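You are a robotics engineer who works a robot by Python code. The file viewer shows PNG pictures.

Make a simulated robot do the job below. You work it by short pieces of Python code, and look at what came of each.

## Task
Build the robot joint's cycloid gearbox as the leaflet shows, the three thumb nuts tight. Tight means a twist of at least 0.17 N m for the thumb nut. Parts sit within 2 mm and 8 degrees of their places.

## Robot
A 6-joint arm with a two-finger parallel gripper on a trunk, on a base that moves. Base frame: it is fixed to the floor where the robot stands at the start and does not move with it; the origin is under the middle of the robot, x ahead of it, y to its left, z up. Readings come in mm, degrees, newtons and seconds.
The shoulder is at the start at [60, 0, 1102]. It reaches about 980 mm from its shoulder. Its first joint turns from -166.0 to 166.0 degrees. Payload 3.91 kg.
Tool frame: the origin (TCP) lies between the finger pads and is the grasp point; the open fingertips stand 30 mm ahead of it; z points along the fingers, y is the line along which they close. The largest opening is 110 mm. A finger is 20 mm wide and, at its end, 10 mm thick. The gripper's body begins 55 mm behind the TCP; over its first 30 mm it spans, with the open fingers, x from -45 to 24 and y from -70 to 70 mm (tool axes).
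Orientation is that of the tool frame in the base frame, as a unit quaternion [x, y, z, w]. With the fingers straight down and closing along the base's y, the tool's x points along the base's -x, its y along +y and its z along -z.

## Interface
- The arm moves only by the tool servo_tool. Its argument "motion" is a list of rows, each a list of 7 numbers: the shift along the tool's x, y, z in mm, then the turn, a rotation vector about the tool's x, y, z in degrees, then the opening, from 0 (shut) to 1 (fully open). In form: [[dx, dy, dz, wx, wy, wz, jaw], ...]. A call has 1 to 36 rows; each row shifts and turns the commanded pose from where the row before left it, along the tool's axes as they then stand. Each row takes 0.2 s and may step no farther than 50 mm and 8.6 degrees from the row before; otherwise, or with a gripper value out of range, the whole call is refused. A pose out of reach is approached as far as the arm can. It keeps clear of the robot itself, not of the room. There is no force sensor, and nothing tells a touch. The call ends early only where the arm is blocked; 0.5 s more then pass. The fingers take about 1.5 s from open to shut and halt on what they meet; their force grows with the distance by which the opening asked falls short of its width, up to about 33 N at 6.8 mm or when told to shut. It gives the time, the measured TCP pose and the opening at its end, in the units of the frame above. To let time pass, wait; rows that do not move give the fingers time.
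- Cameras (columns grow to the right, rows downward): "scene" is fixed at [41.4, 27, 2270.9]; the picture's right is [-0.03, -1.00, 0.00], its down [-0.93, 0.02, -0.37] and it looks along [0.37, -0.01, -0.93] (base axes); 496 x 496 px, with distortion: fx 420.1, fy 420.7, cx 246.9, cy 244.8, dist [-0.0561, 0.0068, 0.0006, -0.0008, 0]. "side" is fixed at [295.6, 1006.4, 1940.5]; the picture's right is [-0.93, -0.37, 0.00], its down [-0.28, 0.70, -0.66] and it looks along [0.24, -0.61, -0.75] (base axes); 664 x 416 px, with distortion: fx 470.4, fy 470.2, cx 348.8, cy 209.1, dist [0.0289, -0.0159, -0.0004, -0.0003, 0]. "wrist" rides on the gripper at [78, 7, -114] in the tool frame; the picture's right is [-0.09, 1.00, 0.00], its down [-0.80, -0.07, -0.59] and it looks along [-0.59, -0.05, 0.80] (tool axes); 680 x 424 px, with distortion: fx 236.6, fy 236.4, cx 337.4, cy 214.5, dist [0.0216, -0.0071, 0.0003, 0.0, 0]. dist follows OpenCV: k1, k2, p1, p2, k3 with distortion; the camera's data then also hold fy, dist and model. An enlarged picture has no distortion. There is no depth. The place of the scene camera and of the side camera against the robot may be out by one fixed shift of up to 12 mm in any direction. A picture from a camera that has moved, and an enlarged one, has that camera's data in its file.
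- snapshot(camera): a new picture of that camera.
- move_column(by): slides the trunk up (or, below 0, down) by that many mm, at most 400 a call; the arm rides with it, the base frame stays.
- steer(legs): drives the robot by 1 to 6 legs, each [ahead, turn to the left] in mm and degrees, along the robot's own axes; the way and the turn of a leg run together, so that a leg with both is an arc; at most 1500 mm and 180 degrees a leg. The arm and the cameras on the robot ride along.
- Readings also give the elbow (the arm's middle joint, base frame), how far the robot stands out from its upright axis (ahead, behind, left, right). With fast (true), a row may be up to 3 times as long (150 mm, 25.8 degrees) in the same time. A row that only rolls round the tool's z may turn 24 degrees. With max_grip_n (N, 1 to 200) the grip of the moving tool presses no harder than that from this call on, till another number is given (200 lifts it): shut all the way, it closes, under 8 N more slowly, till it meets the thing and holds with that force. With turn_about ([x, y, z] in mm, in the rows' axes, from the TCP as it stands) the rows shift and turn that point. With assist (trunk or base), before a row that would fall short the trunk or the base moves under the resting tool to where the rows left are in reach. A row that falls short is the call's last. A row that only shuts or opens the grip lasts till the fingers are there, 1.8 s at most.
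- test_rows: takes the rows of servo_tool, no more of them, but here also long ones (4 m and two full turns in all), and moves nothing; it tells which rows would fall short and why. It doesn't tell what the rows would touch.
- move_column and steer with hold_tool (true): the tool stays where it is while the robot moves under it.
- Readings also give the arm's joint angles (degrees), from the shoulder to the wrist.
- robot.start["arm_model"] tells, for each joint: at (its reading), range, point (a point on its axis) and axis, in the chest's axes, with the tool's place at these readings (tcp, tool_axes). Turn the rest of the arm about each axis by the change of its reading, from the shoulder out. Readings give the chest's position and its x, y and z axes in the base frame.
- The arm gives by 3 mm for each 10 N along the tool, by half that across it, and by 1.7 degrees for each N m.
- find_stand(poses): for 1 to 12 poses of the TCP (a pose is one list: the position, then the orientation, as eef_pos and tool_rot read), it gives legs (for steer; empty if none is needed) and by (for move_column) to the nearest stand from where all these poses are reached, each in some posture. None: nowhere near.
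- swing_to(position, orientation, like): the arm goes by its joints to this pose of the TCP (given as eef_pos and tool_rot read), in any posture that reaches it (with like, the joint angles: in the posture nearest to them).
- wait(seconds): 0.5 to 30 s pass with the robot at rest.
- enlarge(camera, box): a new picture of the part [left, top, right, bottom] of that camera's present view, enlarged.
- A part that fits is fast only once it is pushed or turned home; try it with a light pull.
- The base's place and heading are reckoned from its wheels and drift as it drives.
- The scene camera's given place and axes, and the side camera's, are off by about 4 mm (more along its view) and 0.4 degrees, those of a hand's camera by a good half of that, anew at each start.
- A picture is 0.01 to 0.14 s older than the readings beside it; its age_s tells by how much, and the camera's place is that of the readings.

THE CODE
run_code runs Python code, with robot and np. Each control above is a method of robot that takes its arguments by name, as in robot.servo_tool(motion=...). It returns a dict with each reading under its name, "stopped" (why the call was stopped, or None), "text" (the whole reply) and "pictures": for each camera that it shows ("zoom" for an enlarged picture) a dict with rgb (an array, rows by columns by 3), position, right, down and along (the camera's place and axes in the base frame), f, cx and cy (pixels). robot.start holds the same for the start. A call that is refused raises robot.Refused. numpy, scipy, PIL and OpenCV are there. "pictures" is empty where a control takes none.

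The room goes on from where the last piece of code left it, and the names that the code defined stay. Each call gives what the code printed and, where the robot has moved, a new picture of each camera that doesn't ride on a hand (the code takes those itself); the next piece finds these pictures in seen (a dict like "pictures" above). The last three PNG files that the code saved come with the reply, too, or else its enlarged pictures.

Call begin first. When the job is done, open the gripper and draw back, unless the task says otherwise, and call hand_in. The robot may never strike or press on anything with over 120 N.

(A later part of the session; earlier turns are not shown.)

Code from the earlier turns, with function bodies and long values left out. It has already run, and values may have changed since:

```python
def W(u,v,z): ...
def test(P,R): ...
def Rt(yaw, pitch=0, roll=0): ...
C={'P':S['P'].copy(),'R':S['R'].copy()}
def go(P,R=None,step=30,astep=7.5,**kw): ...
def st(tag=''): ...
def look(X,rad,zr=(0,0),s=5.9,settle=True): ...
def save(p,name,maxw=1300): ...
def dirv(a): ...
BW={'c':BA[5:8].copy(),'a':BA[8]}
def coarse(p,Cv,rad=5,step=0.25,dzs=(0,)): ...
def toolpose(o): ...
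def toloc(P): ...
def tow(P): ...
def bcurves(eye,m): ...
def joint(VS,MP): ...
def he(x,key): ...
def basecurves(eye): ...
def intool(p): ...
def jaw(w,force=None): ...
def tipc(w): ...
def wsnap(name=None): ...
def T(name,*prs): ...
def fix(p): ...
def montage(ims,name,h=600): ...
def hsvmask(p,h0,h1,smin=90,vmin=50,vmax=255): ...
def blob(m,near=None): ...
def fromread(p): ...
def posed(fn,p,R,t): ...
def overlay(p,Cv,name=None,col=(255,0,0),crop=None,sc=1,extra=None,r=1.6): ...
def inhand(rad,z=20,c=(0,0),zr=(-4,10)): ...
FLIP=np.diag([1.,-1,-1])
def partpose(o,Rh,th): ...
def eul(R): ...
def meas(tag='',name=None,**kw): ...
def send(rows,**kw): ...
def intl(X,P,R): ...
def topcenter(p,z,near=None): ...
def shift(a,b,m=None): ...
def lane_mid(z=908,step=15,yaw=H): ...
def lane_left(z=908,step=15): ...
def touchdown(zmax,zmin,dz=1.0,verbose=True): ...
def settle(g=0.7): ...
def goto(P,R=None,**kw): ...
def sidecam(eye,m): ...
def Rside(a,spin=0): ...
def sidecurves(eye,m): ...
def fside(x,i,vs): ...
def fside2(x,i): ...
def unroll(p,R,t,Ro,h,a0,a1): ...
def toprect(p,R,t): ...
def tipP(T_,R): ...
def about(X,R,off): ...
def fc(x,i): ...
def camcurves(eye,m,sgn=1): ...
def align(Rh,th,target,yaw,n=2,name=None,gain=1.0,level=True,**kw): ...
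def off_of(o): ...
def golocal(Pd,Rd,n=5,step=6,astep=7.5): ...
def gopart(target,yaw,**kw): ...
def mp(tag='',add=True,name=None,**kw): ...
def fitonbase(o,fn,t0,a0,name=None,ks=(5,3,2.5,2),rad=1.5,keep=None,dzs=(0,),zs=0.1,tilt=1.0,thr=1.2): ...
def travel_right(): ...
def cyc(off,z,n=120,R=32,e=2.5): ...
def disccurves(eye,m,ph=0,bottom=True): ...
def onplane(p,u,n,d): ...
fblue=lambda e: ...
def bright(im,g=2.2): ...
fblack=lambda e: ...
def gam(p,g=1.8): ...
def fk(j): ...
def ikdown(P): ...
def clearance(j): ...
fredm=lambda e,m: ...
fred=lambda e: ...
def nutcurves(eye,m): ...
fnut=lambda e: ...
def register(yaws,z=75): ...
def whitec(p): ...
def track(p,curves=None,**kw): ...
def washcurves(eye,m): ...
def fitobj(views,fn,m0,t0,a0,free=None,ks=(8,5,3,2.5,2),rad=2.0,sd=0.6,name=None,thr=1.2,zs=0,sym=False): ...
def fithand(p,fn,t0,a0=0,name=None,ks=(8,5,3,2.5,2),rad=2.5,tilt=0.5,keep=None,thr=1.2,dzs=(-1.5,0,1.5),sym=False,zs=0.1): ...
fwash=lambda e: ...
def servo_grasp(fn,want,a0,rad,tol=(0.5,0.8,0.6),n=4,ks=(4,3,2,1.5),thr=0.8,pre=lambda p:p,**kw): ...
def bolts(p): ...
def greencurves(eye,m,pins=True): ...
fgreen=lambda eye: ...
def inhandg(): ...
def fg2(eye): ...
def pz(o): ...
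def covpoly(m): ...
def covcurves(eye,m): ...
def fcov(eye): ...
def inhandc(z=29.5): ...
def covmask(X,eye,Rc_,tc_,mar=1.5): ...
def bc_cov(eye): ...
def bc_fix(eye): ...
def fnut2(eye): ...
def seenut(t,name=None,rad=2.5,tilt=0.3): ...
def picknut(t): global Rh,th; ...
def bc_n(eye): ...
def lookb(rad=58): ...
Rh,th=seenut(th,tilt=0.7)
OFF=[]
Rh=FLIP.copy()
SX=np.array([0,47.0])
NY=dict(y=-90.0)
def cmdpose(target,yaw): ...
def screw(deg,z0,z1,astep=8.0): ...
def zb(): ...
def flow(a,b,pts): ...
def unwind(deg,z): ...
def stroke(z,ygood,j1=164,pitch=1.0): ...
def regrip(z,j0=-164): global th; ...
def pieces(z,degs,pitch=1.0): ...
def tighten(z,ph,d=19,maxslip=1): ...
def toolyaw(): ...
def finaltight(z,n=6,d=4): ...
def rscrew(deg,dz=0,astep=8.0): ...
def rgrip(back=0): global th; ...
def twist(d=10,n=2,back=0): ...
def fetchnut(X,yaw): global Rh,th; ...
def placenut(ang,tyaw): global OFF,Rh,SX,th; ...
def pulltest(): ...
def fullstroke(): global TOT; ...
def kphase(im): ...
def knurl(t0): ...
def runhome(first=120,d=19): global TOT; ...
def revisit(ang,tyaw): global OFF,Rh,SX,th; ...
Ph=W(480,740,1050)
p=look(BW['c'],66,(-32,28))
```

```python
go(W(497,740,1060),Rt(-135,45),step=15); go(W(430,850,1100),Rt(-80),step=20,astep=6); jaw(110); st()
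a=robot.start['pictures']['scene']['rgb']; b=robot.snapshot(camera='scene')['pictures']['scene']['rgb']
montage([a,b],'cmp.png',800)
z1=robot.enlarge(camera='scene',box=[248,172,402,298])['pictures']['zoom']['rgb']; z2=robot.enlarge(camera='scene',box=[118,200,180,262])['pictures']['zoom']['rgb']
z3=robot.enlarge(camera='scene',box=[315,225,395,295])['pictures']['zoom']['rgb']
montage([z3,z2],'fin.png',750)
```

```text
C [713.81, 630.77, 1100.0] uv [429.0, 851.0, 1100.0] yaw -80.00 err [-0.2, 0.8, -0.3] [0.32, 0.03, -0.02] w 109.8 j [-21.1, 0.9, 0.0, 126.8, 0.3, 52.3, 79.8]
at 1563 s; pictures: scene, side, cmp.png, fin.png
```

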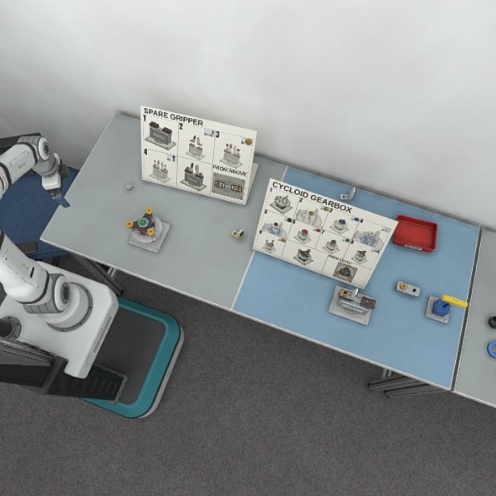

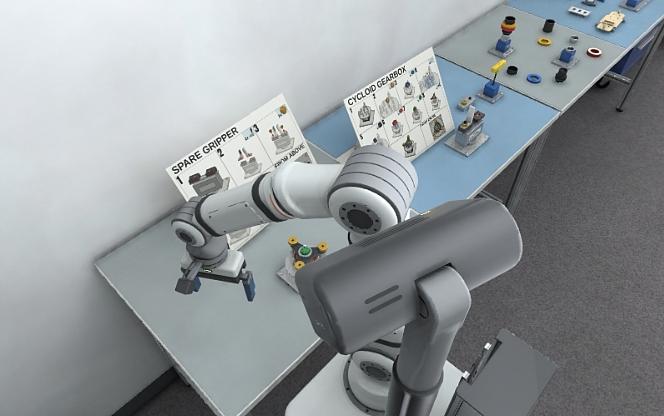

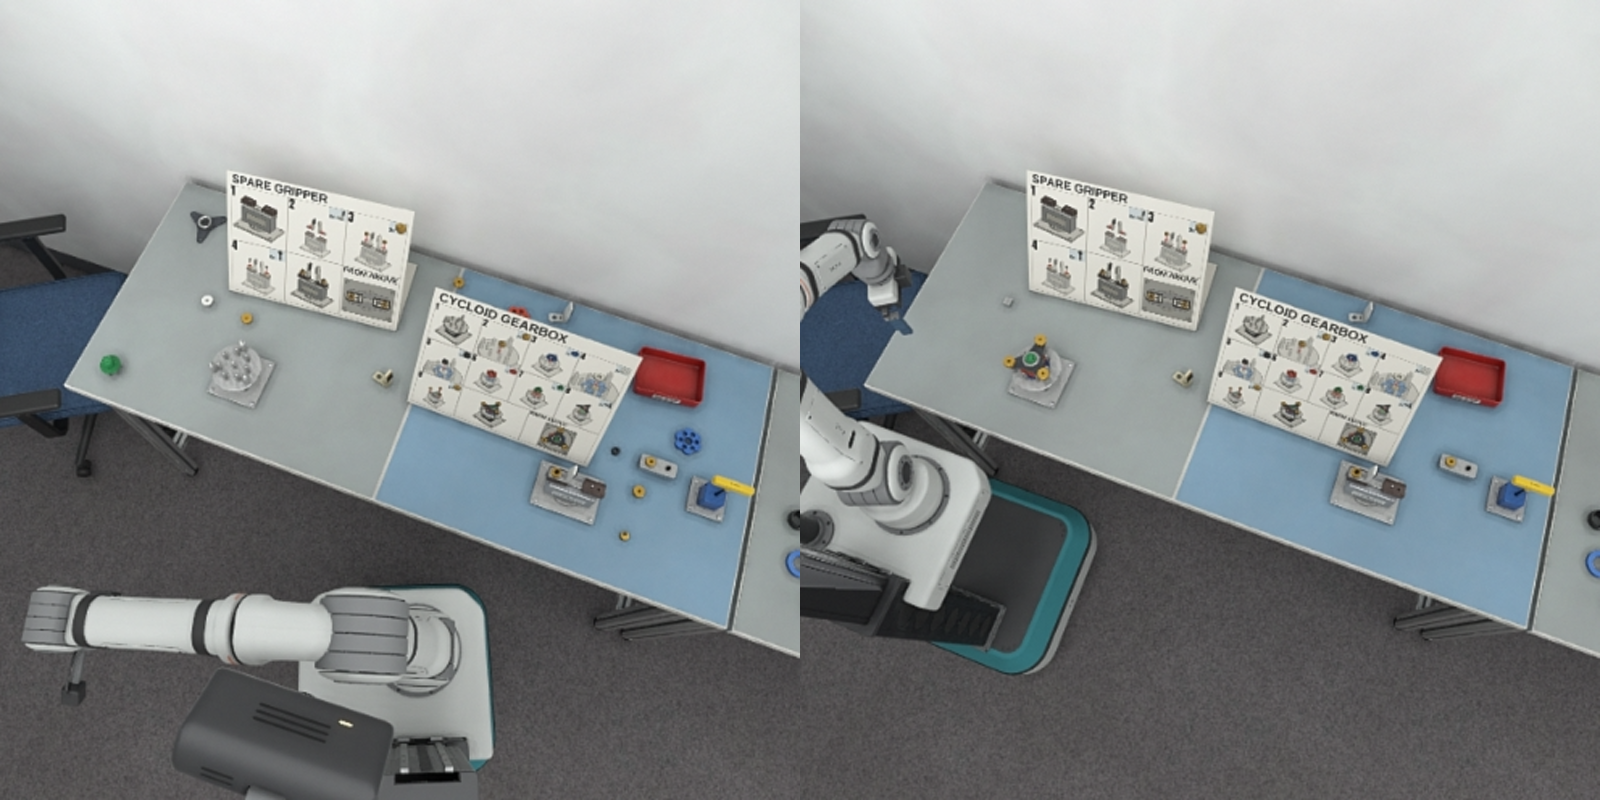

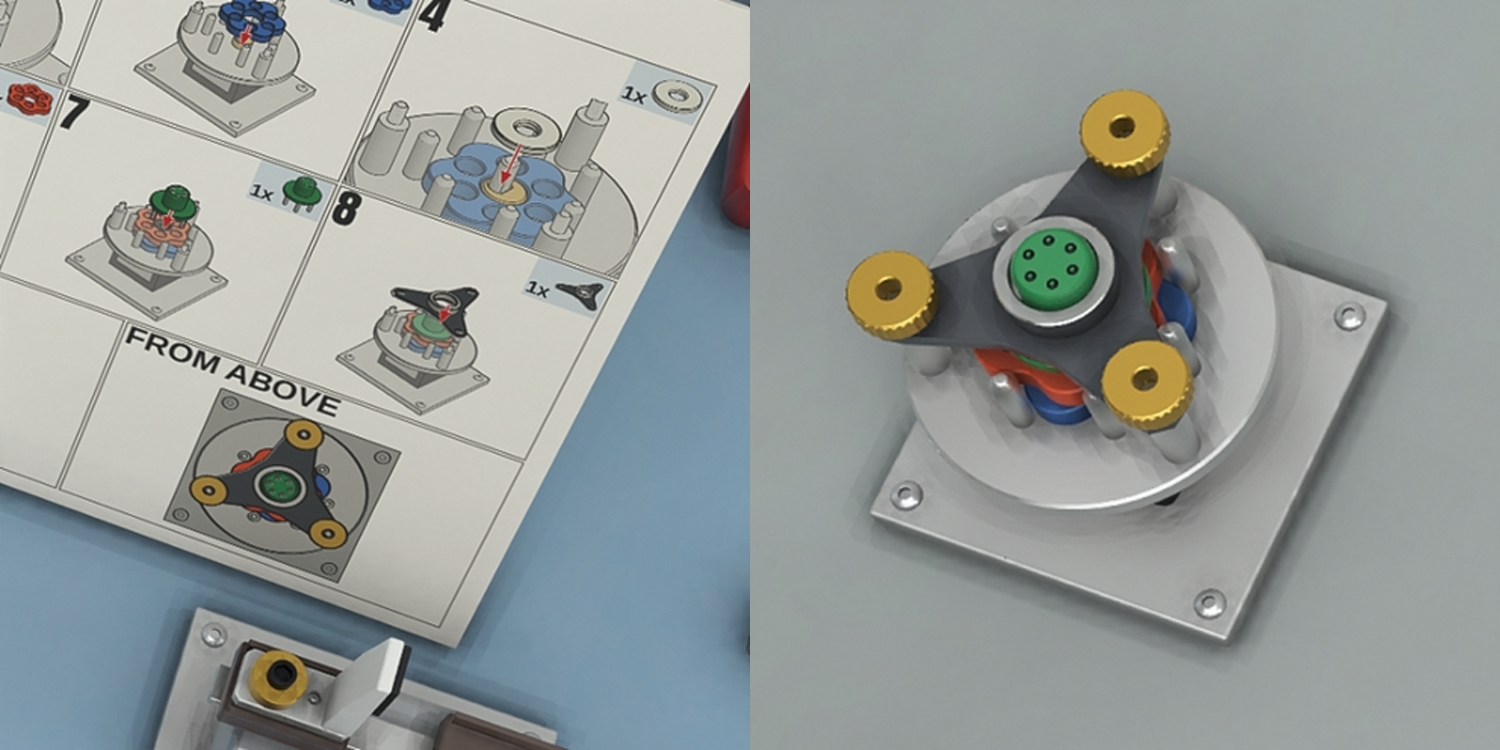

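Request:
hand_in()

```text
Handed in.
```

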